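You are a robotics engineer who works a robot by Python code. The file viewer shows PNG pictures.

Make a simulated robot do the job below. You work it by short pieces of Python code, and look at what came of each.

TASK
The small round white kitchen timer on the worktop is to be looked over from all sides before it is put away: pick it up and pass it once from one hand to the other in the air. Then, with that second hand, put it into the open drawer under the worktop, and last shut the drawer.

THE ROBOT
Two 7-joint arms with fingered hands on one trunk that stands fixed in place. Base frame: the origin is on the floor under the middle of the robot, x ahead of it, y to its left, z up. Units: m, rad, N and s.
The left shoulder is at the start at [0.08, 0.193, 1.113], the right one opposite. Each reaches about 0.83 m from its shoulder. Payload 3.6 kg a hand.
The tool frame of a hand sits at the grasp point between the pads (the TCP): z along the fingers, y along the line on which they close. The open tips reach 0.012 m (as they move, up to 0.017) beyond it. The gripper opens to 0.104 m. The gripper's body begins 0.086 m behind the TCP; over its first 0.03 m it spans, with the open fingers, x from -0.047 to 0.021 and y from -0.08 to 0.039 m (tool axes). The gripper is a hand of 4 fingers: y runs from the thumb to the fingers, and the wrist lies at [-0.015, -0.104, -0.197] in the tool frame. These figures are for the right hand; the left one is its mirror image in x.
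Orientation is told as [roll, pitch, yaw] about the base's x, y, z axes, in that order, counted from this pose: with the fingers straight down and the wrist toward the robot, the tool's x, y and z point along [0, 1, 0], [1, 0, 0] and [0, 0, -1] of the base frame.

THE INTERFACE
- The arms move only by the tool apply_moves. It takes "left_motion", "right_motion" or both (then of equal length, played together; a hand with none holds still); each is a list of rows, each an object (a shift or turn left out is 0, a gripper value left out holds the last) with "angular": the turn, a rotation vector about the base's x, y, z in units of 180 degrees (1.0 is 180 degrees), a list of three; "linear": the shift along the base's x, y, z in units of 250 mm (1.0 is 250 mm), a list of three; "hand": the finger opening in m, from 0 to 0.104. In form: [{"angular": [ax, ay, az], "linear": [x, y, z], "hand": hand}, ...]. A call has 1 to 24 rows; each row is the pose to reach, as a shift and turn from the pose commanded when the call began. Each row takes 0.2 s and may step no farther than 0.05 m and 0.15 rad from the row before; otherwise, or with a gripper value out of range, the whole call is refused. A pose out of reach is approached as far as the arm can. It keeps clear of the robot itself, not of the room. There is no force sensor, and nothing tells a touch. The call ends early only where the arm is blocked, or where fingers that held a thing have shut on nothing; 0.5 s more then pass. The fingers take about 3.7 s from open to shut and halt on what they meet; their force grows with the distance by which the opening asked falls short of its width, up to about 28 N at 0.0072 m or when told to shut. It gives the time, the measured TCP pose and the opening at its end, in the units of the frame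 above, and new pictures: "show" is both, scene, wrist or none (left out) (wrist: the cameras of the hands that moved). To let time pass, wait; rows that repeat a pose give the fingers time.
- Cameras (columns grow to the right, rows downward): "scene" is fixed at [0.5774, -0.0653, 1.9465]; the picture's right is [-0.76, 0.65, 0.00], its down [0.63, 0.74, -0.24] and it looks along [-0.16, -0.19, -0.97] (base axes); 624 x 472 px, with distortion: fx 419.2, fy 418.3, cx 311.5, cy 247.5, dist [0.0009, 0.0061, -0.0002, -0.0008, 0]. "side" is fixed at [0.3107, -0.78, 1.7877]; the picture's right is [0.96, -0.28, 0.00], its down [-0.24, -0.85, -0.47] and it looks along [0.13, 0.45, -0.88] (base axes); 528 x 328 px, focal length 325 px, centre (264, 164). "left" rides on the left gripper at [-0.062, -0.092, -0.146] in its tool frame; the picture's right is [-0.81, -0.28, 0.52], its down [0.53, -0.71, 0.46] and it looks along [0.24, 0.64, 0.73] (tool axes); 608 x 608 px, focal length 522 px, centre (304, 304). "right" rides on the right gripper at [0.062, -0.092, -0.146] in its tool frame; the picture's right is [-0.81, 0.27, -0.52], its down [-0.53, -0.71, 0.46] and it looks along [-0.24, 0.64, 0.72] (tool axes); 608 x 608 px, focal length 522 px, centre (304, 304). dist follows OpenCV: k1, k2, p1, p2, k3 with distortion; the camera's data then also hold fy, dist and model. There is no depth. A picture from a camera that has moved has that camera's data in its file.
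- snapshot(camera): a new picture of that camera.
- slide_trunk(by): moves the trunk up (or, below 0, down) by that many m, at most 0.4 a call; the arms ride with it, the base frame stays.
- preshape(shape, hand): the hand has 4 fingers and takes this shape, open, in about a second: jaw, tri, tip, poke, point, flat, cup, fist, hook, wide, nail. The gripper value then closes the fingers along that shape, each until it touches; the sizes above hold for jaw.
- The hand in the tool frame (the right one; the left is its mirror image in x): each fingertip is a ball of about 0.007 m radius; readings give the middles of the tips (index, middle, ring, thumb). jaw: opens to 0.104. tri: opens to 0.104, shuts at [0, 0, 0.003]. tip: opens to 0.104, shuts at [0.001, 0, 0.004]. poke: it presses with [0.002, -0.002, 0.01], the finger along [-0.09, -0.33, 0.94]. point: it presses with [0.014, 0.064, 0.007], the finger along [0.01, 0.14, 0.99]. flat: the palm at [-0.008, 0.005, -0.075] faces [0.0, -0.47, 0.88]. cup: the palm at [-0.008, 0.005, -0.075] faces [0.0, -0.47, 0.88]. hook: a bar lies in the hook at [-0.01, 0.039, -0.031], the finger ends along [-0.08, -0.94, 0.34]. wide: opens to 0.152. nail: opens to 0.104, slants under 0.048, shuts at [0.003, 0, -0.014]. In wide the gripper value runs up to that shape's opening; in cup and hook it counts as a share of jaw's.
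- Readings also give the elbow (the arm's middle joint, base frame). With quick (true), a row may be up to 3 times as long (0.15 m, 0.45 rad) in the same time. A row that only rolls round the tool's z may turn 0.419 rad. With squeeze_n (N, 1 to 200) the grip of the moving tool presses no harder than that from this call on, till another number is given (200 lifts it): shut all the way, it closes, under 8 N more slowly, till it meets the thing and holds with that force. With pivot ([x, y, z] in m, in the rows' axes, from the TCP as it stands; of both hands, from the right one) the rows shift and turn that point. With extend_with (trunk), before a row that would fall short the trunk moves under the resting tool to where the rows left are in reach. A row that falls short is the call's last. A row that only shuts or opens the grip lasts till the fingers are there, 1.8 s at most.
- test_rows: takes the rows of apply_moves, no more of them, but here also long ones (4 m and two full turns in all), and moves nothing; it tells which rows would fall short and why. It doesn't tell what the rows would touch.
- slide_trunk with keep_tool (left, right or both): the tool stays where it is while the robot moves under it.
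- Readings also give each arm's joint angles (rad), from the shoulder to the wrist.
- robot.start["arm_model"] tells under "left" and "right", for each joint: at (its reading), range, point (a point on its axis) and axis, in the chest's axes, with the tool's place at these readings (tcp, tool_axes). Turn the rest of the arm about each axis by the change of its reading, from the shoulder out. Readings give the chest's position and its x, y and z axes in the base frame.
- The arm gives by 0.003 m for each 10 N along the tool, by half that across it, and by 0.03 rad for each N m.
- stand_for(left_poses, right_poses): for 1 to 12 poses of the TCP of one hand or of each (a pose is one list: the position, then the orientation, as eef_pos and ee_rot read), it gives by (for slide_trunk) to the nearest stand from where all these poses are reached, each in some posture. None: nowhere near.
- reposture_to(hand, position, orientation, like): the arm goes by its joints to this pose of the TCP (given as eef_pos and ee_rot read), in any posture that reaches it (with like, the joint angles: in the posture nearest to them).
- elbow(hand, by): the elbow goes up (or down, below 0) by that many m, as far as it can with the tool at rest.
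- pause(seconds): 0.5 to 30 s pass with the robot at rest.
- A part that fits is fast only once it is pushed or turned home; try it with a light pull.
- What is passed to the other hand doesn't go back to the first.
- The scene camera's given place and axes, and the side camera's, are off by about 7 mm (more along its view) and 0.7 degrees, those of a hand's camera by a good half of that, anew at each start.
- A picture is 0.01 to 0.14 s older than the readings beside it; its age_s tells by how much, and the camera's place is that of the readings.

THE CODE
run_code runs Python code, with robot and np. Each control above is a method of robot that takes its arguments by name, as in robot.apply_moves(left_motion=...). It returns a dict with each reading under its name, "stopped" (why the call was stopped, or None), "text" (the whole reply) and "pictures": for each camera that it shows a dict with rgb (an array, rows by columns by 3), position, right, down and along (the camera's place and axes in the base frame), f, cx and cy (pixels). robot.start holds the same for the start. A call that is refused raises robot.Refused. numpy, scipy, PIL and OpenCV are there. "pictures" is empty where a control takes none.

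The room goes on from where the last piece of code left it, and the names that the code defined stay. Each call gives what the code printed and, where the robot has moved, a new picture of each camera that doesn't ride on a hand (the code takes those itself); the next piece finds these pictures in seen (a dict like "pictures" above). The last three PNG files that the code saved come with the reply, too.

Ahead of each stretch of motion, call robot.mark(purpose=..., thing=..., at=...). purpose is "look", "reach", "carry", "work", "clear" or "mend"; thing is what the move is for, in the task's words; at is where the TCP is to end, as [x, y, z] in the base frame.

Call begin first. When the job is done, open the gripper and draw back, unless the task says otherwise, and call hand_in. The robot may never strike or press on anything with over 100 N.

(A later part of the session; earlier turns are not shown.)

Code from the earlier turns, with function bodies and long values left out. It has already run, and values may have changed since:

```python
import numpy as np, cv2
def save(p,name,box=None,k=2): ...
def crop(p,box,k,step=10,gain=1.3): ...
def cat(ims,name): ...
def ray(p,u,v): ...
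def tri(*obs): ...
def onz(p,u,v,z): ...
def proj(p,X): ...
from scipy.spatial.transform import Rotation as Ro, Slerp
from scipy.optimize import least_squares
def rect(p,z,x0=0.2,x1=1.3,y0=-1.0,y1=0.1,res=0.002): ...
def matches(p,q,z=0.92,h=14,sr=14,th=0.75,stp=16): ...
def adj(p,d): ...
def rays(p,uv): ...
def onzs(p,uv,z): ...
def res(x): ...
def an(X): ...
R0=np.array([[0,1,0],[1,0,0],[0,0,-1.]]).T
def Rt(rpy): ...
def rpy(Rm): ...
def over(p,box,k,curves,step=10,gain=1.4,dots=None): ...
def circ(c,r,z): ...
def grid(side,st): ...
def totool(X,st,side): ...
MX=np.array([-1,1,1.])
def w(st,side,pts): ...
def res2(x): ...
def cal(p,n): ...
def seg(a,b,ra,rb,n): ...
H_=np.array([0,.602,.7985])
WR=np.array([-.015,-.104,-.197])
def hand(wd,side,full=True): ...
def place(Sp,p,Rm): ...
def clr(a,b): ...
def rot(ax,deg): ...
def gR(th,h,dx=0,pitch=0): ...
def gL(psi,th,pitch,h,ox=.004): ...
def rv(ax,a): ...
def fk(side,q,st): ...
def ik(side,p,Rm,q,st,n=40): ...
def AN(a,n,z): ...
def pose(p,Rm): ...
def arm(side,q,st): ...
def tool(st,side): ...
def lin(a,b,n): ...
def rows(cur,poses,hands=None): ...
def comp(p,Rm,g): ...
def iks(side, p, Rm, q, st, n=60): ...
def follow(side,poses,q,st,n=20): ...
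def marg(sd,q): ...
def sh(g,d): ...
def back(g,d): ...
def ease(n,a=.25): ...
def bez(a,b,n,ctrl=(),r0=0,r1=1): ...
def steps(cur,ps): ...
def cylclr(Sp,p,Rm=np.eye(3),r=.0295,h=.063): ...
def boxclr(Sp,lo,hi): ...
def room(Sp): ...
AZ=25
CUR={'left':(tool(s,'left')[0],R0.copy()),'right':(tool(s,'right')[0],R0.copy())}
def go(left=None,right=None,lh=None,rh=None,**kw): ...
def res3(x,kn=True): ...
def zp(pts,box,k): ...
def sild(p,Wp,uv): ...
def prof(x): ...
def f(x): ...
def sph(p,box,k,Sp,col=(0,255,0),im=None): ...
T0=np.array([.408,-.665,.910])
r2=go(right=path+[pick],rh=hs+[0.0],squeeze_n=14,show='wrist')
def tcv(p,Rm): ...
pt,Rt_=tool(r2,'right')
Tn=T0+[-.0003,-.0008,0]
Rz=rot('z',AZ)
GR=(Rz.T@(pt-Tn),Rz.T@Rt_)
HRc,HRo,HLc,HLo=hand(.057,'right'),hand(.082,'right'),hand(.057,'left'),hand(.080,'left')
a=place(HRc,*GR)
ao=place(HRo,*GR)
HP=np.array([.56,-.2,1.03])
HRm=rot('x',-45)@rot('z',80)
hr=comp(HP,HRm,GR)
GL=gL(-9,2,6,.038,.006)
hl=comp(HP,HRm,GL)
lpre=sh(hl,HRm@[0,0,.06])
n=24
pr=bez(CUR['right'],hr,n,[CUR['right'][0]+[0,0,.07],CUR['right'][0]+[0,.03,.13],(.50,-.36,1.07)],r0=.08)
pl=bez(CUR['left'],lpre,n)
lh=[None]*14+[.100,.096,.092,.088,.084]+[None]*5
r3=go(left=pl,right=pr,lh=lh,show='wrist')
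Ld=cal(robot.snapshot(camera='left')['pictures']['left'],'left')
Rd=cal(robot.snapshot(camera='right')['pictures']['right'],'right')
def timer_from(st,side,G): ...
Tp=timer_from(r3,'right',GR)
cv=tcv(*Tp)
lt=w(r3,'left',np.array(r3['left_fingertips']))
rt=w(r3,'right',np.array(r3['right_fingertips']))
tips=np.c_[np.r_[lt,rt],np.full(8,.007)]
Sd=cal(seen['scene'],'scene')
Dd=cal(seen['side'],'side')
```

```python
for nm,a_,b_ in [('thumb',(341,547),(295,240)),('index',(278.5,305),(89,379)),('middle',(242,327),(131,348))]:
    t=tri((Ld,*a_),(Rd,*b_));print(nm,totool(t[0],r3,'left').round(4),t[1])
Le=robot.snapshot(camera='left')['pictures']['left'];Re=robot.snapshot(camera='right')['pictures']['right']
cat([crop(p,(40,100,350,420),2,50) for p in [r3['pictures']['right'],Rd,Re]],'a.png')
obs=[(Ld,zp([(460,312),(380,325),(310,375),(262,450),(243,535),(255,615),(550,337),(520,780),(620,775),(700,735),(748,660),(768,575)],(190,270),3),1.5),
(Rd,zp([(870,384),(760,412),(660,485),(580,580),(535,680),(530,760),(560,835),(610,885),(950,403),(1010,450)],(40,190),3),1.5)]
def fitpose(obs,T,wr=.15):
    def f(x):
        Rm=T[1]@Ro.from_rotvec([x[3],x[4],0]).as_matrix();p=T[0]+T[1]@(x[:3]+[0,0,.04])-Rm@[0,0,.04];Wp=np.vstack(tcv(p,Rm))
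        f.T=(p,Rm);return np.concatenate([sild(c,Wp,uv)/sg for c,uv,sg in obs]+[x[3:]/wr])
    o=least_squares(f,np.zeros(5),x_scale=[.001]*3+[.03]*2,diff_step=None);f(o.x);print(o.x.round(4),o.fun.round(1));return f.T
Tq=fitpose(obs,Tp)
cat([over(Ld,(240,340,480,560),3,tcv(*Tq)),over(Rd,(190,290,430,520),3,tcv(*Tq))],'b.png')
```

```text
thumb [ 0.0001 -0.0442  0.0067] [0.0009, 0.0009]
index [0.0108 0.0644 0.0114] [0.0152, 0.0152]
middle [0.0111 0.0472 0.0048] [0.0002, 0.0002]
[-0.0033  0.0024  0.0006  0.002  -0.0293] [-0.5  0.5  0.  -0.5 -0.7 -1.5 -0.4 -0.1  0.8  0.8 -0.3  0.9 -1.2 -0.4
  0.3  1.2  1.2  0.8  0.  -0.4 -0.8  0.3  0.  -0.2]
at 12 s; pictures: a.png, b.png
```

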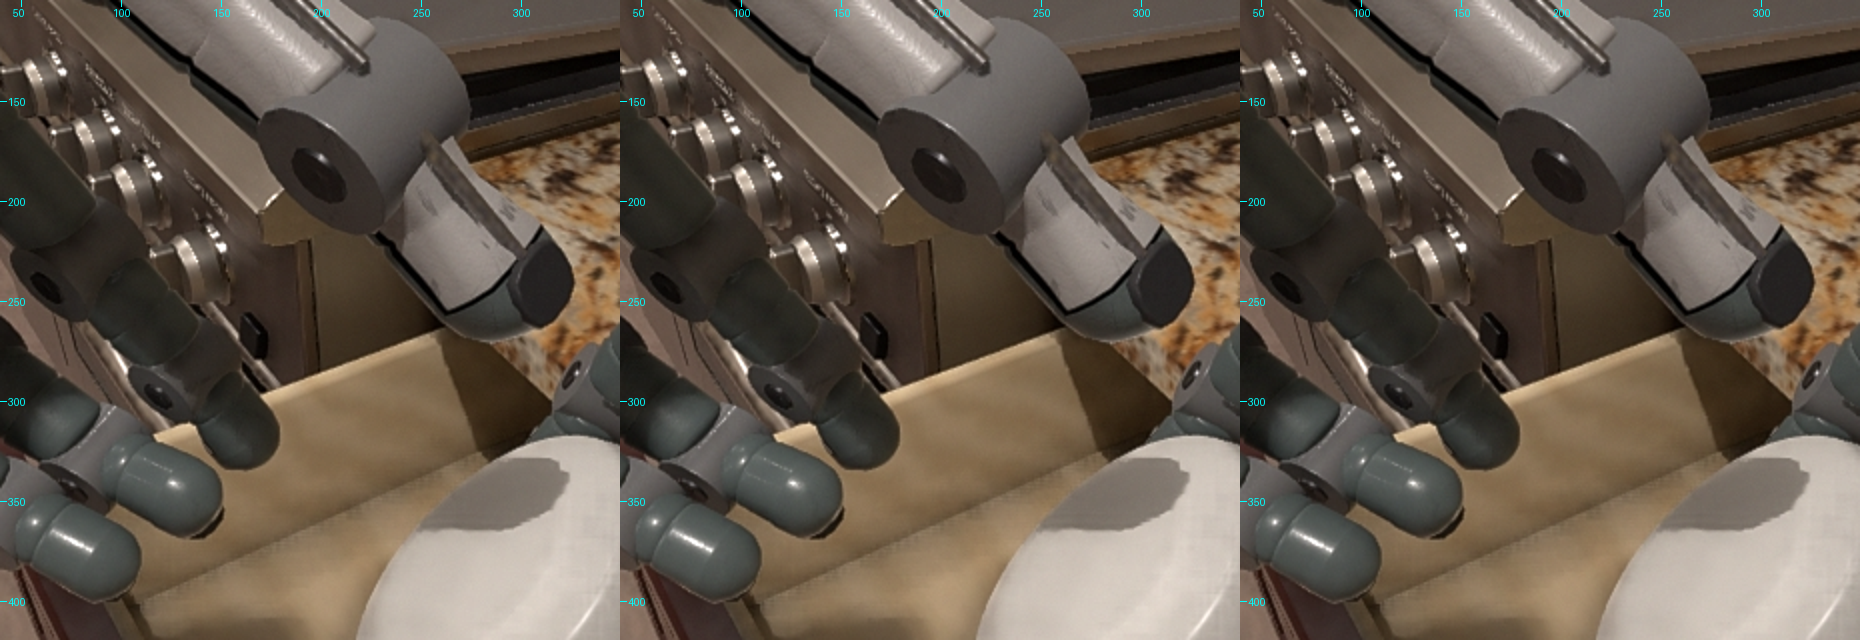

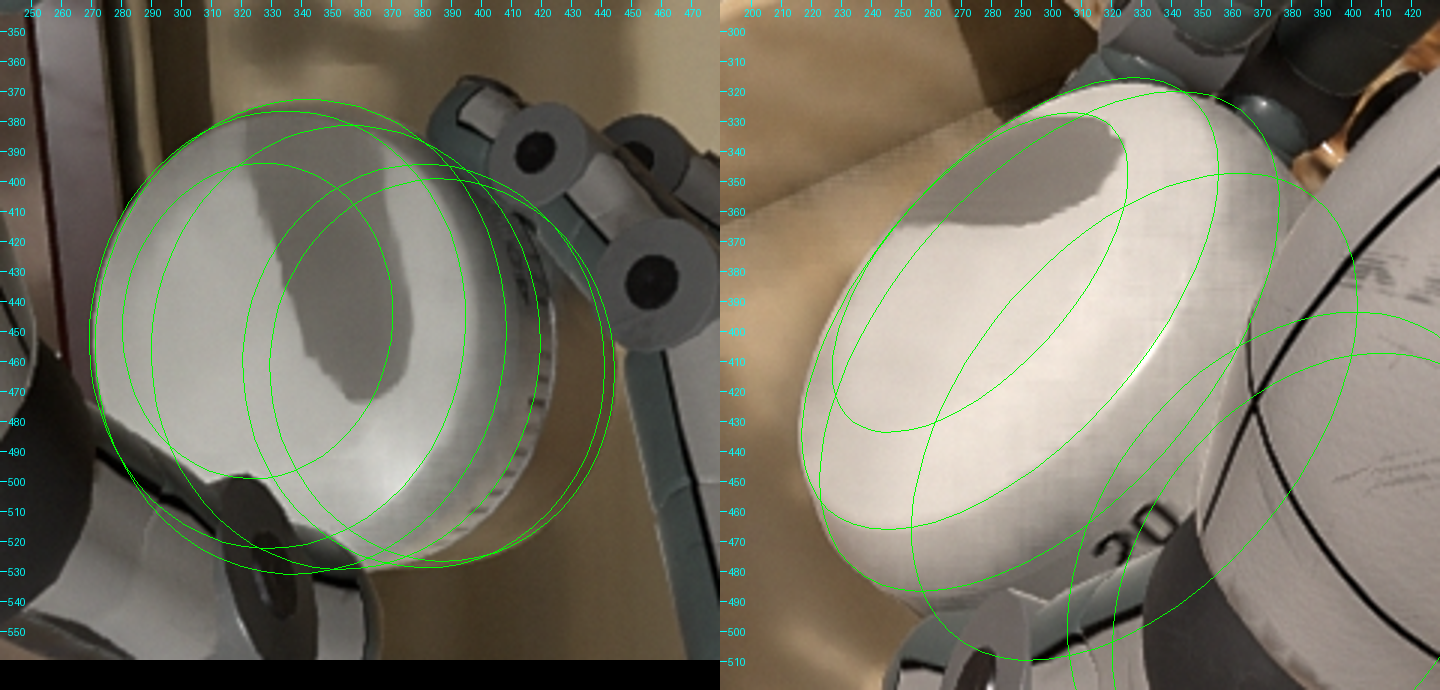

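```python
Tq=(Tp[0]+Tp[1]@[-.0028,.0015,.0005],Tp[1])
a=place(HRc,*tool(r3,'right'));HLo=hand(.088,'left')
for ps in (-15,-12,-9,-6,-3):
    g=comp(*Tq,gL(ps,2,6,.038,.006));print(ps,round(clr(a,place(HLo,*g)),4),round(clr(a,place(HLc,*g)),4),round(cylclr(place(HLo,*g),*Tq,r=.0305),4))
GL=gL(-7,2,6,.038,.006);hl=comp(*Tq,GL)
e=tool(r3,'left')[0]-CUR['left'][0];tgt=sh(hl,-e)
pl=bez(CUR['left'],tgt,8,[tgt[0]+Tq[1]@[-.002,0,.04]])
print([(round(float(clr(a,place(HLo,*sh(g,e)))),3),round(float(cylclr(place(HLo,*sh(g,e)),*Tq,r=.0305)),3)) for g in pl])
robot.mark(purpose='reach',thing='kitchen timer',at=[float(v) for v in hl[0]])
r4=go(left=pl,lh=[.09]+[None]*7,show='wrist')
Lf=cal(robot.snapshot(camera='left')['pictures']['left'],'left');Rf=cal(robot.snapshot(camera='right')['pictures']['right'],'right')
tips=np.c_[np.r_[w(r4,'left',np.array(r4['left_fingertips'])),w(r4,'right',np.array(r4['right_fingertips']))],np.full(8,.007)]
cat([sph(Lf,(150,200,550,608),2,tips),sph(Rf,(100,200,500,608),2,tips)],'a.png')
```

```text
-15 0.0078 0.0142 0.0101
-12 0.0099 0.0158 0.0101
-9 0.0122 0.0174 0.0101
-6 0.0115 0.019 0.0101
-3 0.0105 0.018 0.0101
[(0.021, 0.026), (0.018, 0.022), (0.014, 0.016), (0.012, 0.013), (0.011, 0.013), (0.011, 0.013), (0.011, 0.011), (0.012, 0.01)]
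left err [ 0.0014  0.0021 -0.0018] [-0.001 -0.006 -0.003]
stopped: None
clock: 14.3
left_eef_pos: [0.5649, -0.1695, 1.0589]
left_ee_rot: [-0.289, 0.842, 1.112]
left_gripper_width: 0.0874
left_shape: jaw
left_fingertips: [[-0.0055, 0.0514, 0.0043], [0.0101, 0.0515, 0.0046], [0.0271, 0.0528, 0.0004], [0.0005, -0.0529, 0.003]]
left_joint angles: [2.325, -0.023, -1.351, 1.061, -1.504, 1.566, -0.716]
left_elbow: [0.3855, 0.1579, 1.1791]
right_eef_pos: [0.5597, -0.1701, 1.06]
right_ee_rot: [0.533, -0.129, -0.123]
right_gripper_width: 0.0543
right_shape: jaw
right_fingertips: [[0.0052, 0.0337, 0.0031], [-0.0112, 0.0341, 0.0037], [-0.0273, 0.0327, -0.0003], [-0.0001, -0.0369, 0.0028]]
right_joint angles: [2.136, 1.155, -1.255, 2.046, 1.267, -1.047, 1.246]
right_elbow: [0.2313, -0.467, 1.1245]
left joints allow a turn about the tool's z of: [1.92, -0.524]
trunk travel left (down, up): [-0.345, 0.191]
chest position: [0.063, 0.0006, 1.1223]
chest axes: [[0.8485, 0.0, -0.5291], [0.0, 1.0, 0.0], [0.5291, 0.0, 0.8485]]
at 14 s; pictures: scene, side, a.png
```

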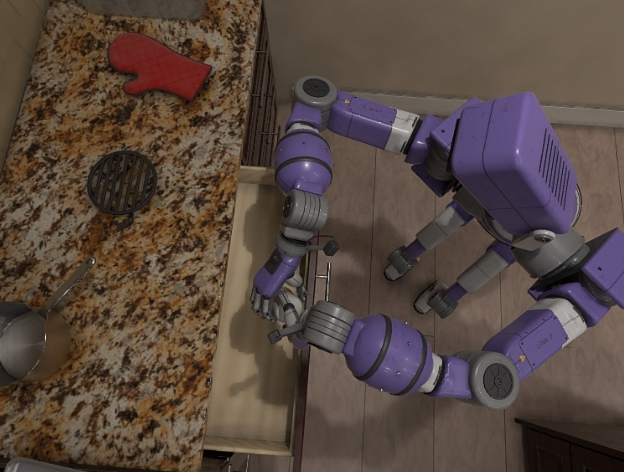

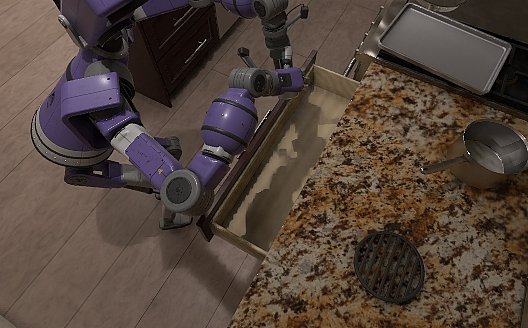

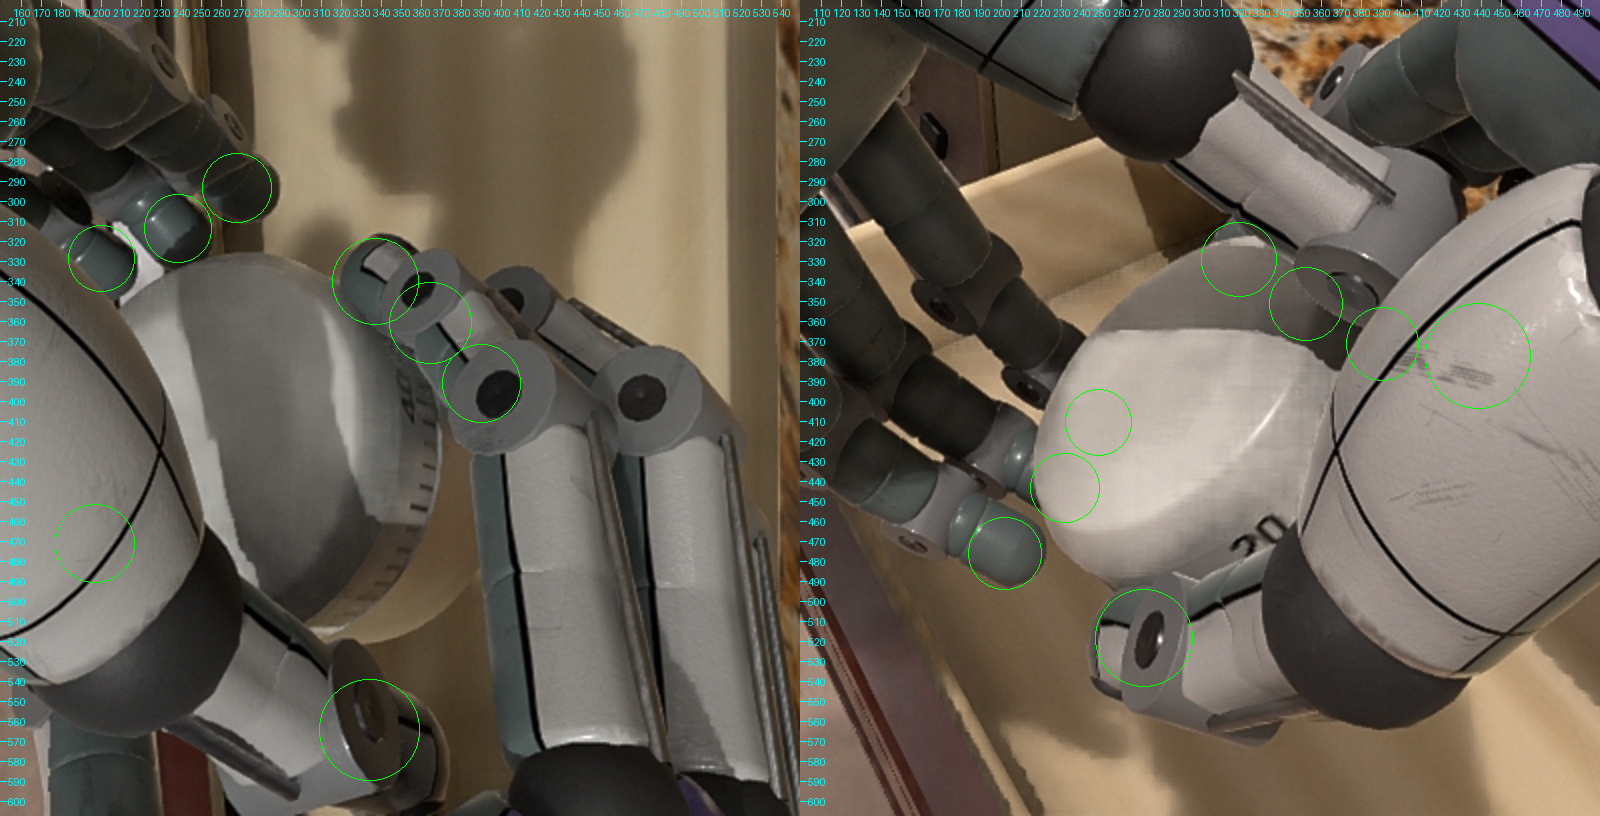

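```python
print(totool(Tq[0]+Tq[1]@[0,0,.038],r4,'left'))
d=hl[0]-tool(r4,'left')[0];print(d)
tgt=sh(CUR['left'],d*.85)
robot.mark(purpose='reach',thing='kitchen timer',at=[float(v) for v in hl[0]])
r5=go(left=[tgt,tgt],lh=[.082,0.0],squeeze_n=14,show='wrist')
Lg=cal(robot.snapshot(camera='left')['pictures']['left'],'left');Rg=cal(robot.snapshot(camera='right')['pictures']['right'],'right')
tips=np.c_[np.r_[w(r5,'left',np.array(r5['left_fingertips'])),w(r5,'right',np.array(r5['right_fingertips']))],np.full(8,.007)]
q=(tips[:,:3]-Tq[0])@Tq[1];print(np.c_[np.hypot(q[:,0],q[:,1]),np.degrees(np.arctan2(q[:,1],q[:,0])),q[:,2]].round(4).tolist())
cat([sph(Lg,(150,200,550,608),2,tips),sph(Rg,(100,200,500,608),2,tips)],'a.png')
```

```text
[ 0.00527483 -0.00395275  0.00393883]
[-0.0005163  -0.0032356   0.00245259]
left err [ 0.0026  0.0019 -0.0007] [ 0.003 -0.008 -0.004]
stopped: None
clock: 17.0
left_eef_pos: [0.5656, -0.1724, 1.0621]
left_ee_rot: [-0.289, 0.838, 1.111]
left_gripper_width: 0.055
left_shape: jaw
left_fingertips: [[-0.0063, 0.0358, 0.0039], [0.0111, 0.0388, 0.004], [0.0275, 0.0332, -0.0004], [-0.0001, -0.033, 0.0023]]
left_joint angles: [2.344, -0.031, -1.381, 1.045, -1.475, 1.55, -0.723]
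left_elbow: [0.3814, 0.1563, 1.1856]
right_eef_pos: [0.5596, -0.1701, 1.06]
right_ee_rot: [0.533, -0.129, -0.121]
right_gripper_width: 0.0543
right_shape: jaw
right_fingertips: [[0.0052, 0.0337, 0.0031], [-0.0112, 0.0341, 0.0037], [-0.0273, 0.0327, -0.0003], [-0.0001, -0.0369, 0.0028]]
right_joint angles: [2.135, 1.155, -1.257, 2.046, 1.269, -1.047, 1.246]
right_elbow: [0.2314, -0.4679, 1.1214]
left joints allow a turn about the tool's z of: [1.92, -0.524]
trunk travel left (down, up): [-0.345, 0.191]
chest position: [0.0624, 0.0002, 1.1245]
chest axes: [[0.849, 0.0, -0.5283], [0.0, 1.0, 0.0], [0.5283, 0.0, 0.849]]
[[0.0381, -28.0421, 0.0338], [0.0389, -1.5399, 0.034], [0.0392, 23.656, 0.0395], [0.0335, -174.5431, 0.0426], [0.0351, -80.4514, 0.0461], [0.0351, -86.4114, 0.0301], [0.0342, -99.7407, 0.0155], [0.0362, 83.3353, 0.0407]]
at 17 s; pictures: scene, side, a.png
```

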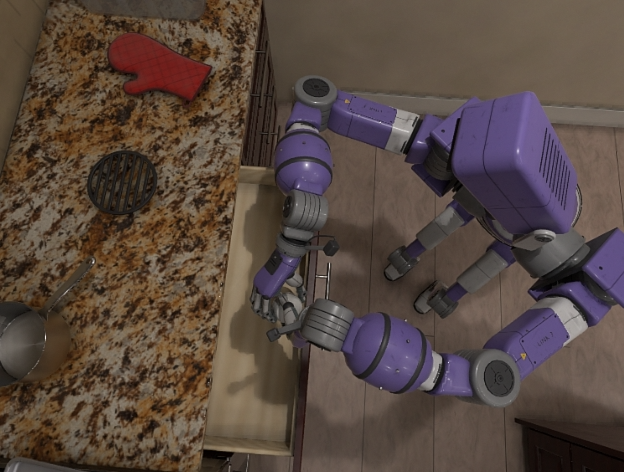

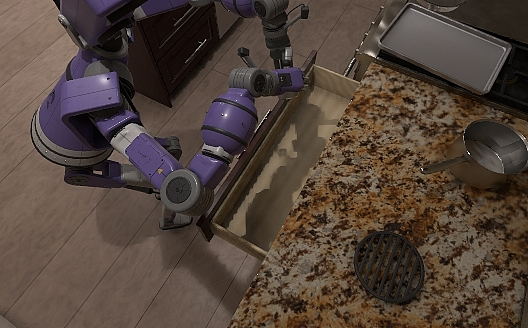

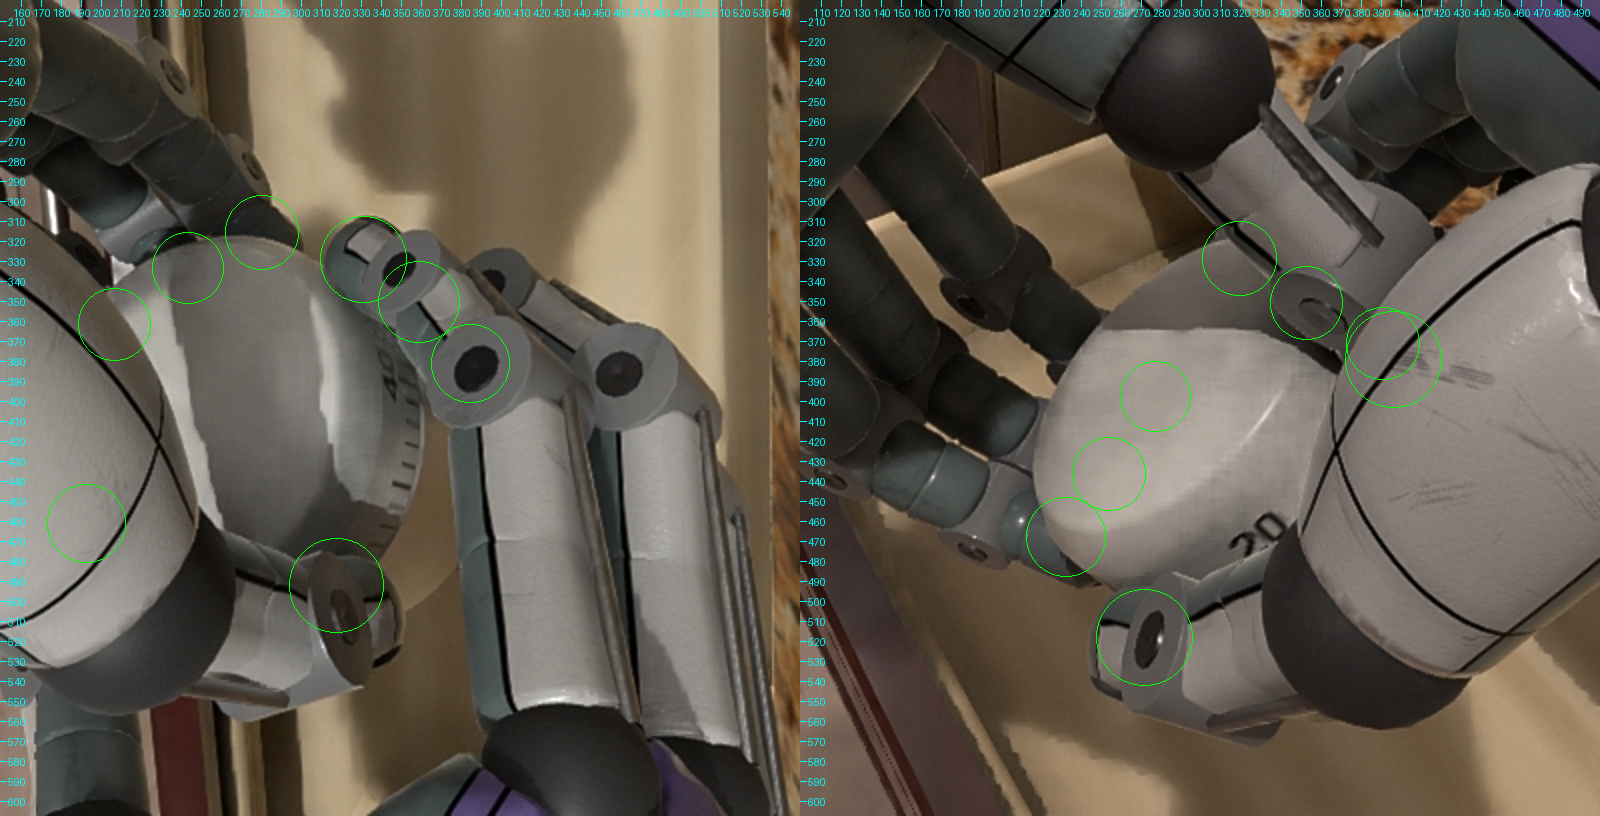

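```python
pL,RL=tool(r5,'left');Tq2=(Tq[0]+Tq[1]@[.001,0,0],Tq[1])
GLm=(Tq2[1].T@(pL-Tq2[0]),Tq2[1].T@RL);print(GLm)
FZ=.727
for n_ in [.565,.585]:
  for yaw in [-45,-25,0]:
    print('place',n_,yaw,[robot.stand_for(left_poses=[pose(*comp(AN(a_,n_,FZ),rot('z',yaw+7),GLm))])['text'][4:] for a_ in [.25,.3,.35,.4,.45]])
for pt in [0,-20,-40,-55,-70]:
    print('push',pt,[robot.stand_for(left_poses=[pose(AN(a_,.66 if a_<.33 else .70,.80),rot('z',-45)@rot('y',pt)@R0)])['text'][4:] for a_ in [.23,.28,.38,.42,.46]])
```

```text
(array([-0.00150662, -0.00734272,  0.04153644]), array([[ 0.129811  ,  0.98688739, -0.09592907],
       [ 0.99098424, -0.12589464,  0.04583413],
       [ 0.03315617, -0.10101397, -0.99433236]]))
place 0.565 -45 ['-0.3', '-0.2', '-0.2', '-0.2', '-0.3']
place 0.565 -25 ['None', '-0.3', '-0.2', '-0.2', '-0.2']
place 0.565 0 ['None', '-0.3', '-0.2', '-0.2', 'None']
place 0.585 -45 ['-0.3', '-0.2', '-0.2', 'None', 'None']
place 0.585 -25 ['None', '-0.3', '-0.2', '-0.3', 'None']
place 0.585 0 ['None', 'None', 'None', 'None', 'None']
push 0 ['None', 'None', 'None', 'None', 'None']
push -20 ['-0.3', '-0.3', 'None', 'None', 'None']
push -40 ['-0.3', '-0.3', '-0.3', '-0.3', 'None']
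push -55 ['-0.1', '-0.3', '-0.3', '-0.3', '-0.3']
push -70 ['-0.1', '-0.3', '-0.3', '-0.3', '-0.3']
at 17 s; pictures: scene, side
```

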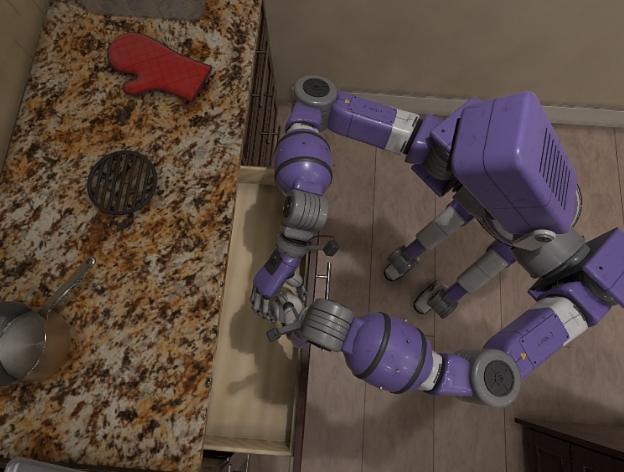

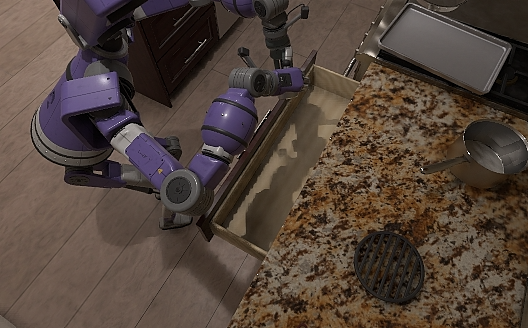

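```python
import time
def PL(a_,n_,z,yaw=-40): return comp(AN(a_,n_,z),rot('z',yaw+7),GLm)
def PU(a_,n_,z,pt,yaw=-45): return AN(a_,n_,z),rot('z',yaw)@rot('y',pt)@R0
t0=time.time()
for a_ in [.28,.32,.36]:
  for zz in [.90,.93]:
    ps=[PL(a_,.53,zz),PL(a_,.565,.86),PL(a_,.57,FZ),PU(.27,.40,.80,-40),PU(.27,.66,.785,-45)]
    print(a_,zz,robot.stand_for(left_poses=[pose(*g) for g in ps])['text'])
for n_ in [.50,.53,.55,.57]:
    print(n_,[(a_,z,robot.stand_for(left_poses=[pose(*PL(a_,n_,z))])['text'][4:]) for a_ in (.3,.36) for z in (1.0,1.1,1.18)])
print(time.time()-t0)
pr0=tool(r5,'right');r_a=sh(CUR['right'],Tq[1]@[-.07,0,-.012])
for pos,yaw in [((.14,-.60,1.05),-30),((.14,-.62,1.03),-50),((.16,-.64,1.0),-50)]:
    rest=(np.array(pos),rot('z',yaw)@CUR['right'][1]);ps=[r_a]+lin(r_a,rest,10)
    qs,e=follow('right',ps,r5['right_joint angles'],r5);print(pos,yaw,qs[-1].round(2),round(e,4),fk('right',qs[-1],r5)[2][[3,5]].round(2).tolist(),room(place(HRo,*sh(rest,[0,0,-.2]))))
    print(robot.test_rows(right_motion=rows(CUR['right'],ps,[.09]*11))['text'])
```

```text
0.28 0.9 by: -0.2
0.28 0.93 by: -0.2
0.32 0.9 by: -0.2
0.32 0.93 by: -0.2
0.36 0.9 by: None
0.36 0.93 by: None
0.5 [(0.3, 1.0, '0.0'), (0.3, 1.1, '0.1'), (0.3, 1.18, '0.1'), (0.36, 1.0, '0.0'), (0.36, 1.1, '0.1'), (0.36, 1.18, 'None')]
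0.53 [(0.3, 1.0, '0.0'), (0.3, 1.1, '0.1'), (0.3, 1.18, 'None'), (0.36, 1.0, '0.0'), (0.36, 1.1, 'None'), (0.36, 1.18, 'None')]
0.55 [(0.3, 1.0, '0.0'), (0.3, 1.1, 'None'), (0.3, 1.18, 'None'), (0.36, 1.0, 'None'), (0.36, 1.1, 'None'), (0.36, 1.18, 'None')]
0.57 [(0.3, 1.0, 'None'), (0.3, 1.1, 'None'), (0.3, 1.18, 'None'), (0.36, 1.0, 'None'), (0.36, 1.1, 'None'), (0.36, 1.18, 'None')]
4.517595291137695
(0.14, -0.6, 1.05) -30 [ 2.53  2.48 -1.19  1.68  1.91 -1.52  0.03] 0.0 [[-0.14, -0.4, 1.03], [-0.03, -0.62, 1.2]] {'top': 0.092, 'cab': 0.16, 'front': 0.146, 'wall': 0.175}
every row is in reach
right fingertips at the last pose, as now bent (base frame): [[0.171, -0.615, 1.053], [0.163, -0.627, 1.045], [0.153, -0.639, 1.04], [0.112, -0.577, 1.042]]
(0.14, -0.62, 1.03) -50 [ 2.67  2.57 -1.22  1.87  1.59 -1.43  0.35] 0.0018 [[-0.14, -0.39, 1.0], [-0.02, -0.58, 1.18]] {'top': 0.091, 'cab': 0.142, 'front': 0.144, 'wall': 0.176}
every row is in reach
right fingertips at the last pose, as now bent (base frame): [[0.163, -0.645, 1.033], [0.153, -0.653, 1.025], [0.139, -0.662, 1.02], [0.121, -0.589, 1.022]]
(0.16, -0.64, 1.0) -50 [ 2.55  2.57 -1.37  1.82  1.64 -1.21  0.31] 0.0042 [[-0.15, -0.39, 1.02], [0.0, -0.6, 1.15]] {'top': 0.076, 'cab': 0.101, 'front': 0.148, 'wall': 0.177}
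every row is in reach
right fingertips at the last pose, as now bent (base frame): [[0.183, -0.665, 1.003], [0.173, -0.673, 0.995], [0.159, -0.682, 0.99], [0.141, -0.609, 0.992]]
at 17 s; pictures: scene, side
```

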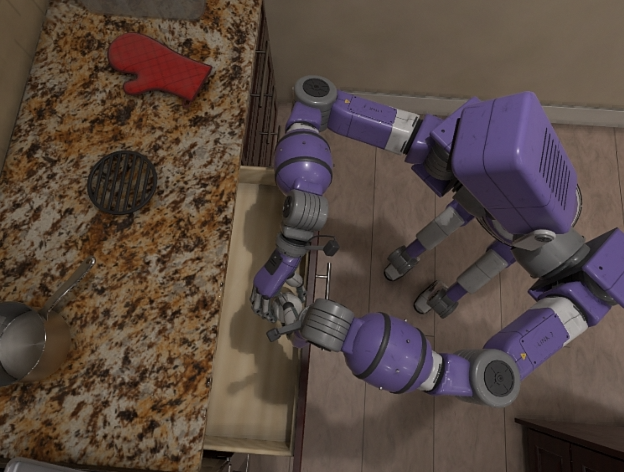

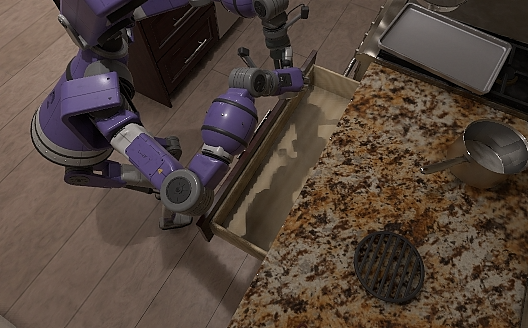

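```python
anchor=[pose(*g) for g in [PL(.32,.53,.93),PL(.32,.57,FZ)]]
WL=WR*MX
def probe(d,c0,anchor,want):
    d=np.array(d,float);d/=np.linalg.norm(d);Rm=Ro.align_vectors([d],[H_])[0].as_matrix();lo,hi=.40,.75
    for _ in range(7):
        m=(lo+hi)/2;t=robot.stand_for(left_poses=anchor+[pose(c0+d*m-Rm@WL,Rm)])['text'][4:]
        if t==want: lo=m
        else: hi=m
    return c0+d*lo
c0=np.array([.12,.193,.91]);B=np.array([probe(d,c0,anchor,'-0.2') for d in [(1,.2,0),(1,.3,.7),(1,.3,-.7),(0,1,0),(-1,1,0),(0,1,1),(0,1,-1),(-.6,.7,-.7)]])
o=least_squares(lambda x:np.linalg.norm(B-x[:3],axis=1)-x[3],[.12,.193,.91,.6],loss='soft_l1',f_scale=.005);print(B.round(3),o.x.round(3),o.fun.round(3))
```

```text
[[ 0.687  0.306  0.91 ]
 [ 0.438  0.288  1.133]
 [ 0.577  0.33   0.59 ]
 [ 0.12   0.765  0.91 ]
 [-0.163  0.476  0.91 ]
 [ 0.12   0.476  1.193]
 [ 0.12   0.596  0.507]
 [-0.175  0.537  0.566]] [0.224 0.377 0.802 0.416] [ 0.065 -0.012 -0.001  0.001 -0.002  0.001 -0.034  0.075]
at 17 s; pictures: scene, side
```

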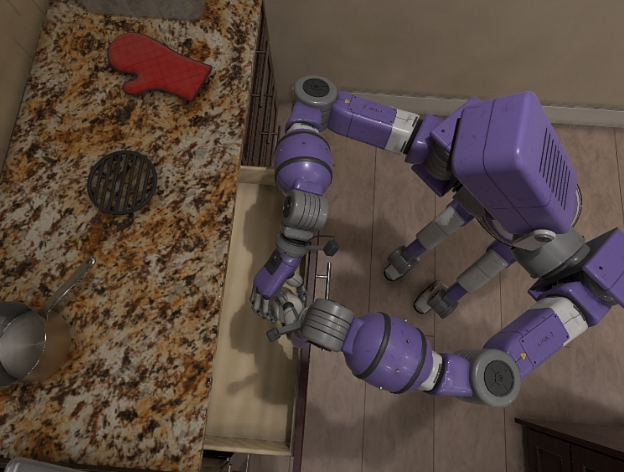

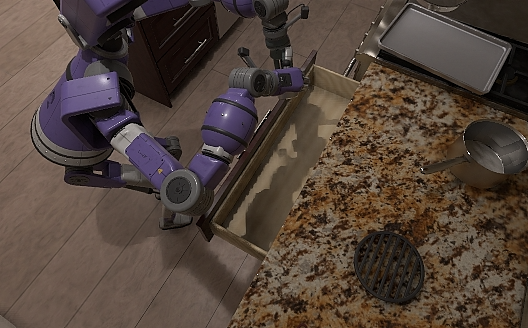

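```python
def trunk(dx,dz,pitch):
    Rc_=rot('y',pitch);return {'chest axes':Rc_.T,'chest position':np.array([.079+dx,0,1.113+dz])-Rc_@[.02,0,0]}
low=trunk(.045,-.2,48);cand=[]
q0=follow('right',[r_a],r5['right_joint angles'],r5)[0][-1]
for pos in [(.16,-.62,1.0),(.20,-.64,1.0),(.12,-.56,1.0),(.12,-.58,.92),(.16,-.62,.92),(.2,-.3,1.0),(.14,-.38,.95),(.3,-.2,1.0),(.4,-.45,1.22)]:
  for yaw in [0,-30,-60]:
    for roll in [0,30,60]:
        rest=(np.array(pos),rot('z',yaw)@rot('x',roll)@R0);ps=lin(r_a,rest,8)
        qs,e=follow('right',ps,q0,r5,14)
        if e>.001: continue
        q2,e2=follow('right',[sh(rest,[0,0,-.2])],qs[-1],low,30);q2=q2[-1]
        if e2>.001: continue
        c_=min(room(np.vstack([arm('right',q2,low),place(HRo,*sh(rest,[0,0,-.2]))])).values())
        print(pos,yaw,roll,'marg path %.2f end %.2f low %.2f room %.3f'%(min(marg('right',q) for q in qs),marg('right',qs[-1]),marg('right',q2),c_),q2.round(1),fk('right',q2,low)[2][3].round(2))
```

```text
(0.16, -0.62, 1.0) 0 0 marg path 0.20 end 0.20 low 0.10 room 0.072 [ 2.5  2.5 -1.3  1.6  2.  -1.5 -0.8] [-0.1  -0.41  0.9 ]
(0.16, -0.62, 1.0) 0 30 marg path 0.25 end 0.25 low 0.24 room 0.057 [ 2.3  2.2 -1.4  1.1  2.4 -1.8 -0.8] [-0.04 -0.46  0.93]
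(0.16, -0.62, 1.0) -30 0 marg path 0.11 end 0.11 low 0.02 room 0.073 [ 2.6  2.6 -1.3  1.9  1.6 -1.4 -0.2] [-0.12 -0.39  0.87]
(0.16, -0.62, 1.0) -30 30 marg path 0.17 end 0.17 low 0.09 room 0.077 [ 2.5  2.5 -1.4  1.5  2.2 -1.4 -0.3] [-0.1  -0.41  0.89]
(0.16, -0.62, 1.0) -30 60 marg path 0.20 end 0.27 low 0.23 room 0.083 [ 2.7  2.3 -1.5  1.   2.5 -1.7 -0.3] [-0.07 -0.44  0.87]
(0.16, -0.62, 1.0) -60 0 marg path 0.10 end 0.10 low 0.00 room 0.074 [ 2.6  2.6 -1.3  2.1  1.3 -1.4  0.5] [-0.12 -0.39  0.87]
(0.2, -0.64, 1.0) 0 0 marg path 0.32 end 0.32 low 0.21 room 0.034 [ 2.4  2.4 -1.3  1.5  2.  -1.4 -0.8] [-0.08 -0.43  0.92]
(0.2, -0.64, 1.0) 0 30 marg path 0.26 end 0.26 low 0.24 room 0.022 [ 2.3  2.1 -1.4  0.9  2.3 -1.8 -0.8] [ 0.   -0.48  0.93]
(0.2, -0.64, 1.0) -30 0 marg path 0.22 end 0.22 low 0.11 room 0.038 [ 2.4  2.5 -1.3  1.8  1.7 -1.2 -0.1] [-0.1  -0.41  0.91]
(0.2, -0.64, 1.0) -30 30 marg path 0.28 end 0.29 low 0.21 room 0.041 [ 2.5  2.4 -1.4  1.4  2.2 -1.4 -0.3] [-0.08 -0.43  0.91]
(0.2, -0.64, 1.0) -30 60 marg path 0.30 end 0.39 low 0.29 room 0.046 [ 2.7  2.2 -1.6  1.   2.5 -1.6 -0.3] [-0.04 -0.46  0.87]
(0.2, -0.64, 1.0) -60 0 marg path 0.23 end 0.23 low 0.10 room 0.045 [ 2.4  2.5 -1.3  2.   1.3 -1.3  0.6] [-0.1  -0.41  0.92]
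(0.2, -0.64, 1.0) -60 30 marg path 0.09 end 0.09 low 0.00 room 0.055 [ 2.5  2.6 -1.4  1.8  1.8 -1.1  0.4] [-0.12 -0.39  0.88]
(0.12, -0.56, 1.0) 0 30 marg path 0.19 end 0.19 low 0.10 room 0.092 [ 2.4  2.5 -1.4  1.4  2.4 -1.7 -0.7] [-0.1  -0.41  0.92]
(0.12, -0.58, 0.92) 0 30 marg path 0.18 end 0.21 low 0.15 room 0.110 [ 2.4  2.4 -1.7  1.3  2.4 -1.6 -0.9] [-0.09 -0.42  0.9 ]
(0.12, -0.58, 0.92) -30 60 marg path 0.02 end 0.07 low 0.05 room 0.117 [ 2.7  2.5 -1.8  1.2  2.5 -1.6 -0.5] [-0.1  -0.4   0.84]
(0.16, -0.62, 0.92) 0 0 marg path 0.14 end 0.14 low 0.05 room 0.071 [ 2.4  2.5 -1.6  1.7  2.1 -1.2 -1. ] [-0.11 -0.4   0.91]
(0.16, -0.62, 0.92) 0 30 marg path 0.34 end 0.40 low 0.35 room 0.058 [ 2.5  2.2 -1.7  1.1  2.4 -1.6 -0.9] [-0.04 -0.46  0.9 ]
(0.16, -0.62, 0.92) -30 30 marg path 0.12 end 0.13 low 0.06 room 0.065 [ 2.5  2.5 -1.6  1.5  2.3 -1.2 -0.5] [-0.11 -0.4   0.89]
(0.16, -0.62, 0.92) -30 60 marg path 0.17 end 0.26 low 0.22 room 0.060 [ 2.7  2.3 -1.8  1.   2.5 -1.6 -0.5] [-0.06 -0.44  0.84]
(0.4, -0.45, 1.22) 0 30 marg path 0.15 end 0.15 low 0.10 room 0.027 [ 2.5  1.5 -0.6  1.4  1.9 -1.9  0.4] [ 0.15 -0.5   0.94]
(0.4, -0.45, 1.22) 0 60 marg path 0.38 end 0.38 low 0.38 room 0.059 [ 2.4  1.7 -0.8  1.3  2.5 -1.6  0.4] [ 0.1  -0.5   0.93]
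(0.4, -0.45, 1.22) -30 30 marg path 0.25 end 0.25 low 0.29 room 0.068 [ 2.3  1.7 -0.5  1.8  1.8 -1.7  0.9] [ 0.09 -0.5   0.94]
(0.4, -0.45, 1.22) -30 60 marg path 0.52 end 0.68 low 0.52 room 0.076 [ 2.4  2.  -0.9  1.8  2.3 -1.2  0.8] [ 0.   -0.48  0.93]
(0.4, -0.45, 1.22) -60 30 marg path 0.05 end 0.05 low 0.02 room 0.046 [ 2.3  1.6 -0.4  2.   1.4 -2.   1.4] [ 0.12 -0.5   0.94]
(0.4, -0.45, 1.22) -60 60 marg path 0.34 end 0.37 low 0.33 room 0.079 [ 2.4  2.2 -0.8  2.2  1.7 -1.1  1.6] [-0.04 -0.46  0.93]
at 17 s; pictures: none, as the robot has not moved
```

```python
r_a=sh(CUR['right'],Tq[1]@[-.07,0,-.015])
pr=bez(CUR['right'],r_a,5)
b=place(hand(.056,'left'),*tool(r5,'left'));HRo=hand(.09,'right')
print([(round(float(clr(b,place(HRo,*g))),3),round(float(cylclr(place(HRo,*g),*Tq2,r=.0305)),3)) for g in [CUR['right']]+pr],r_a[0])
robot.mark(purpose='clear',thing='kitchen timer',at=[float(v) for v in r_a[0]])
r6=go(right=[CUR['right']]+pr,rh=[.092]+[None]*5,show='wrist')
Lh=cal(robot.snapshot(camera='left')['pictures']['left'],'left');Rh=cal(robot.snapshot(camera='right')['pictures']['right'],'right')
Tl=timer_from(r6,'left',GLm);cv=tcv(*Tl)
cat([over(Lh,(150,250,450,580),2,cv),over(Rh,(0,150,400,550),2,cv)],'a.png')
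```

```text
[(0.02, 0.013), (0.026, 0.013), (0.035, 0.018), (0.036, 0.028), (0.04, 0.04), (0.044, 0.046)] [ 0.54723667 -0.23010287  1.09893827]
right err [-0.0008  0.0014 -0.0001] [-0.001 -0.002 -0.002]
stopped: None
clock: 19.7
left_eef_pos: [0.5656, -0.1723, 1.0617]
left_ee_rot: [-0.289, 0.838, 1.113]
left_gripper_width: 0.0541
left_shape: jaw
left_fingertips: [[-0.0064, 0.0348, 0.0035], [0.0111, 0.0388, 0.004], [0.0275, 0.0332, -0.0004], [-0.0001, -0.033, 0.0023]]
left_joint angles: [2.344, -0.031, -1.381, 1.047, -1.475, 1.548, -0.721]
left_elbow: [0.3814, 0.1563, 1.1856]
right_eef_pos: [0.5464, -0.2287, 1.0988]
right_ee_rot: [0.533, -0.129, -0.123]
right_gripper_width: 0.0926
right_shape: jaw
right_fingertips: [[0.0056, 0.0527, 0.0044], [-0.0109, 0.0525, 0.0038], [-0.0273, 0.0544, -0.0003], [-0.0015, -0.0539, 0.0029]]
right_joint angles: [2.173, 1.274, -1.173, 1.976, 1.47, -1.094, 1.03]
right_elbow: [0.1946, -0.4822, 1.1323]
right joints allow a turn about the tool's z of: [2.793, -2.443]
trunk travel left (down, up): [-0.345, 0.191]
chest position: [0.0625, 0.0002, 1.1245]
chest axes: [[0.849, 0.0, -0.5283], [0.0, 1.0, 0.0], [0.5283, 0.0, 0.849]]
at 20 s; pictures: scene, side, a.png
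```

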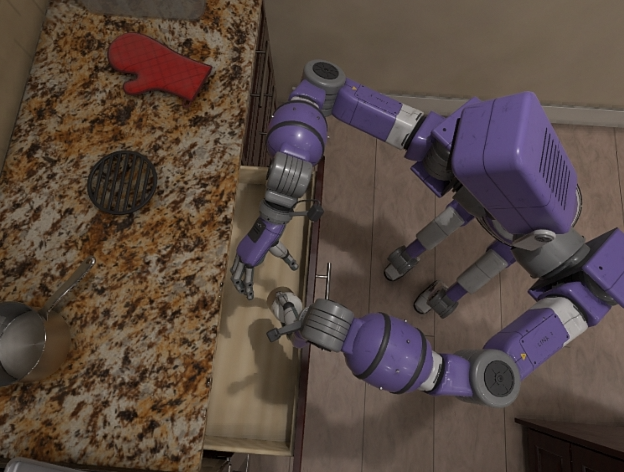

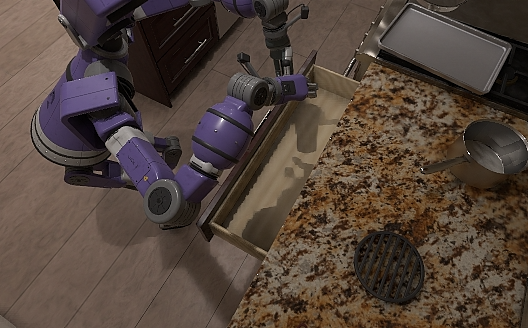

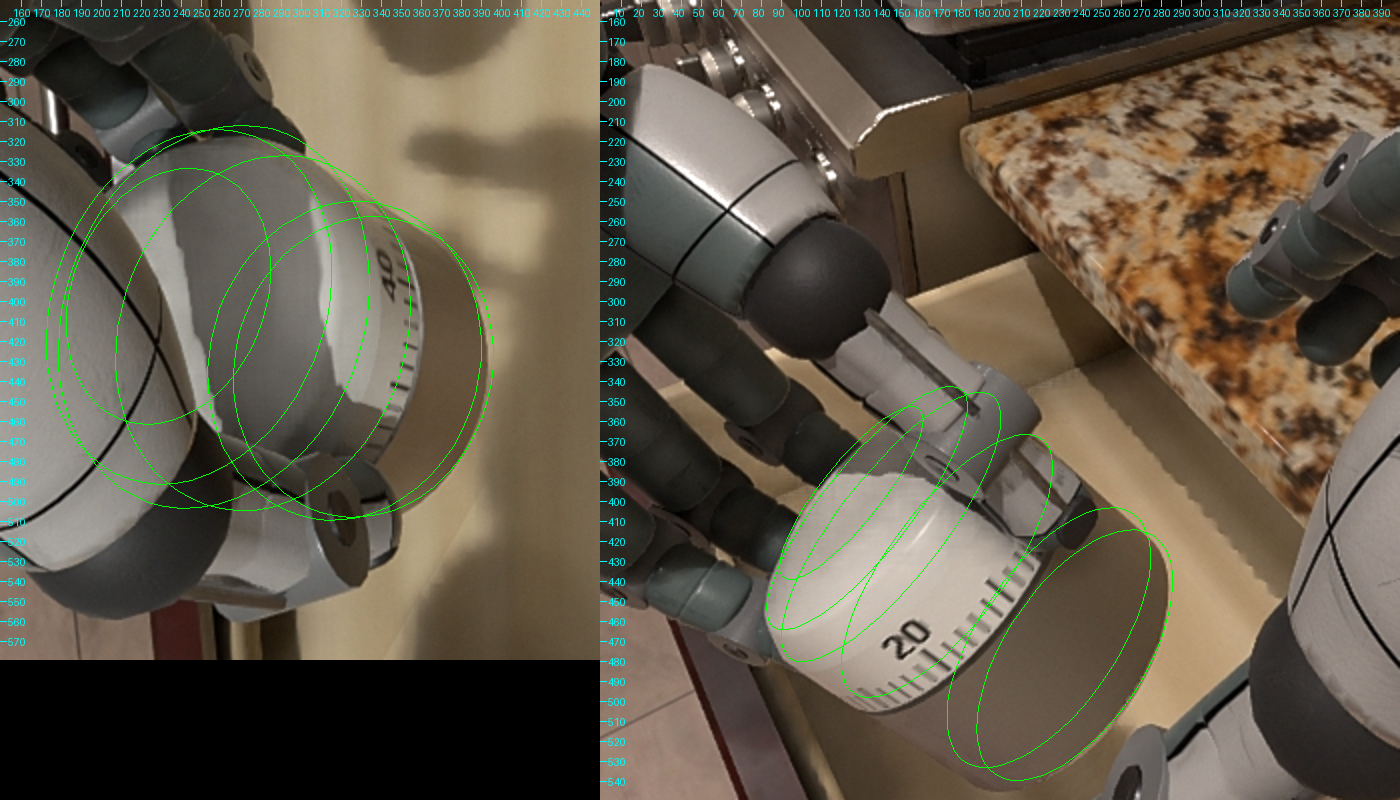

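```python
obs=[(Lh,zp([(240,137),(305,157),(380,200),(450,250),(485,320),(485,400),(455,470),(410,510),(130,170)],(150,250),2),1.5),
(Rh,zp([(166,610),(180,660),(260,715),(340,768),(410,791),(480,765),(540,690),(570,590),(555,540),(505,505),(215,495),(250,455)],(0,150),2),1.5)]
Tf=fitpose(obs,Tl);pL,RL=tool(r6,'left');GLm=(Tf[1].T@(pL-Tf[0]),Tf[1].T@RL);print(GLm)
for z in [.72,.73,.74]: print(z,[an(onz(Rh,*uv,z)).tolist() for uv in zp([(430,385),(470,370)],(0,150),2)],[an(onz(Rd,*uv,z)).tolist() for uv in zp([(212,638),(500,505),(720,408)],(40,190),3)])
rest=(np.array([.16,-.61,.98]),rot('z',-10)@rot('x',33)@R0);abv=PL(.31,.535,.92,-38);n=22
pr=bez(CUR['right'],rest,n,[(.50,-.36,1.13),(.28,-.55,1.05)]);pl=bez(CUR['left'],abv,n,r0=.04)
print(steps(CUR['right'],pr),steps(CUR['left'],pl),abv[0])
HLc=hand(.056,'left')
print([round(float(clr(place(HRo,*g),place(HLc,*k))),3) for g,k in zip(pr,pl)])
print(room(np.vstack([place(HRo,*g) for g in pr])),room(np.vstack([place(HLc,*g) for g in pl])))
qs,e=follow('left',pl,r6['left_joint angles'],r6);print(e,np.array(qs[::3]).round(2))
print(robot.test_rows(right_motion=rows(CUR['right'],pr),left_motion=rows(CUR['left'],pl))['text'])
```

```text
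[ 0.0002  0.0023 -0.0009 -0.021   0.0131] [-0.7  0.8  1.5  1.8  0.5  0.3  1.   1.1 -0.8  0.4 -0.4  0.2  3.   0.4
  0.  -0.5 -0.7  0.7 -1.5  0.9  0.5 -0.1  0.1]
(array([-0.00178341, -0.00970195,  0.04218788]), array([[ 0.12923006,  0.9881416 , -0.0829203 ],
       [ 0.99005171, -0.12388136,  0.06671603],
       [ 0.0556526 , -0.0907171 , -0.99432047]]))
0.72 [[0.6025, 0.7065, 0.72], [0.6005, 0.7371, 0.72]] [[0.5991, 0.5126, 0.72], [0.6014, 0.6335, 0.72], [0.6011, 0.7424, 0.72]]
0.73 [[0.5936, 0.7021, 0.73], [0.5918, 0.7321, 0.73]] [[0.5907, 0.5111, 0.73], [0.593, 0.6296, 0.73], [0.5927, 0.7362, 0.73]]
0.74 [[0.5848, 0.6976, 0.74], [0.5829, 0.727, 0.74]] [[0.5823, 0.5096, 0.74], [0.5846, 0.6256, 0.74], [0.5843, 0.7299, 0.74]]
(np.float64(0.03714751846430034), 0.008263133186478479) (np.float64(0.006043771273663271), 0.12372162529839216) [ 0.59097967 -0.1664967   0.96218788]
[0.047, 0.051, 0.06, 0.074, 0.094, 0.12, 0.149, 0.18, 0.212, 0.246, 0.281, 0.306, 0.332, 0.358, 0.385, 0.412, 0.437, 0.459, 0.476, 0.489, 0.497, 0.503]
{'top': 0.085, 'cab': 0.254, 'front': 0.156, 'wall': 0.198} {'top': 0.104, 'cab': 0.256, 'front': 0.077, 'wall': 0.113}
2.4387770221348725e-16 [[ 2.36 -0.03 -1.41  1.04 -1.45  1.53 -0.72]
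 [ 2.37 -0.04 -1.47  1.03 -1.42  1.5  -0.87]
 [ 2.37 -0.07 -1.52  0.99 -1.47  1.46 -1.22]
 [ 2.36 -0.09 -1.55  0.98 -1.54  1.41 -1.57]
 [ 2.33 -0.09 -1.56  0.99 -1.62  1.34 -1.9 ]
 [ 2.3  -0.09 -1.57  1.03 -1.69  1.26 -2.21]
 [ 2.28 -0.08 -1.6   1.08 -1.73  1.18 -2.47]
 [ 2.28 -0.07 -1.63  1.1  -1.73  1.12 -2.59]]
every row is in reach
left fingertips at the last pose, as now bent (base frame): [[0.615, -0.193, 0.954], [0.629, -0.181, 0.955], [0.635, -0.165, 0.96], [0.566, -0.146, 0.962]]
right fingertips at the last pose, as now bent (base frame): [[0.213, -0.612, 0.98], [0.211, -0.626, 0.971], [0.209, -0.643, 0.965], [0.107, -0.599, 0.977]]
at 20 s; pictures: scene, side
```

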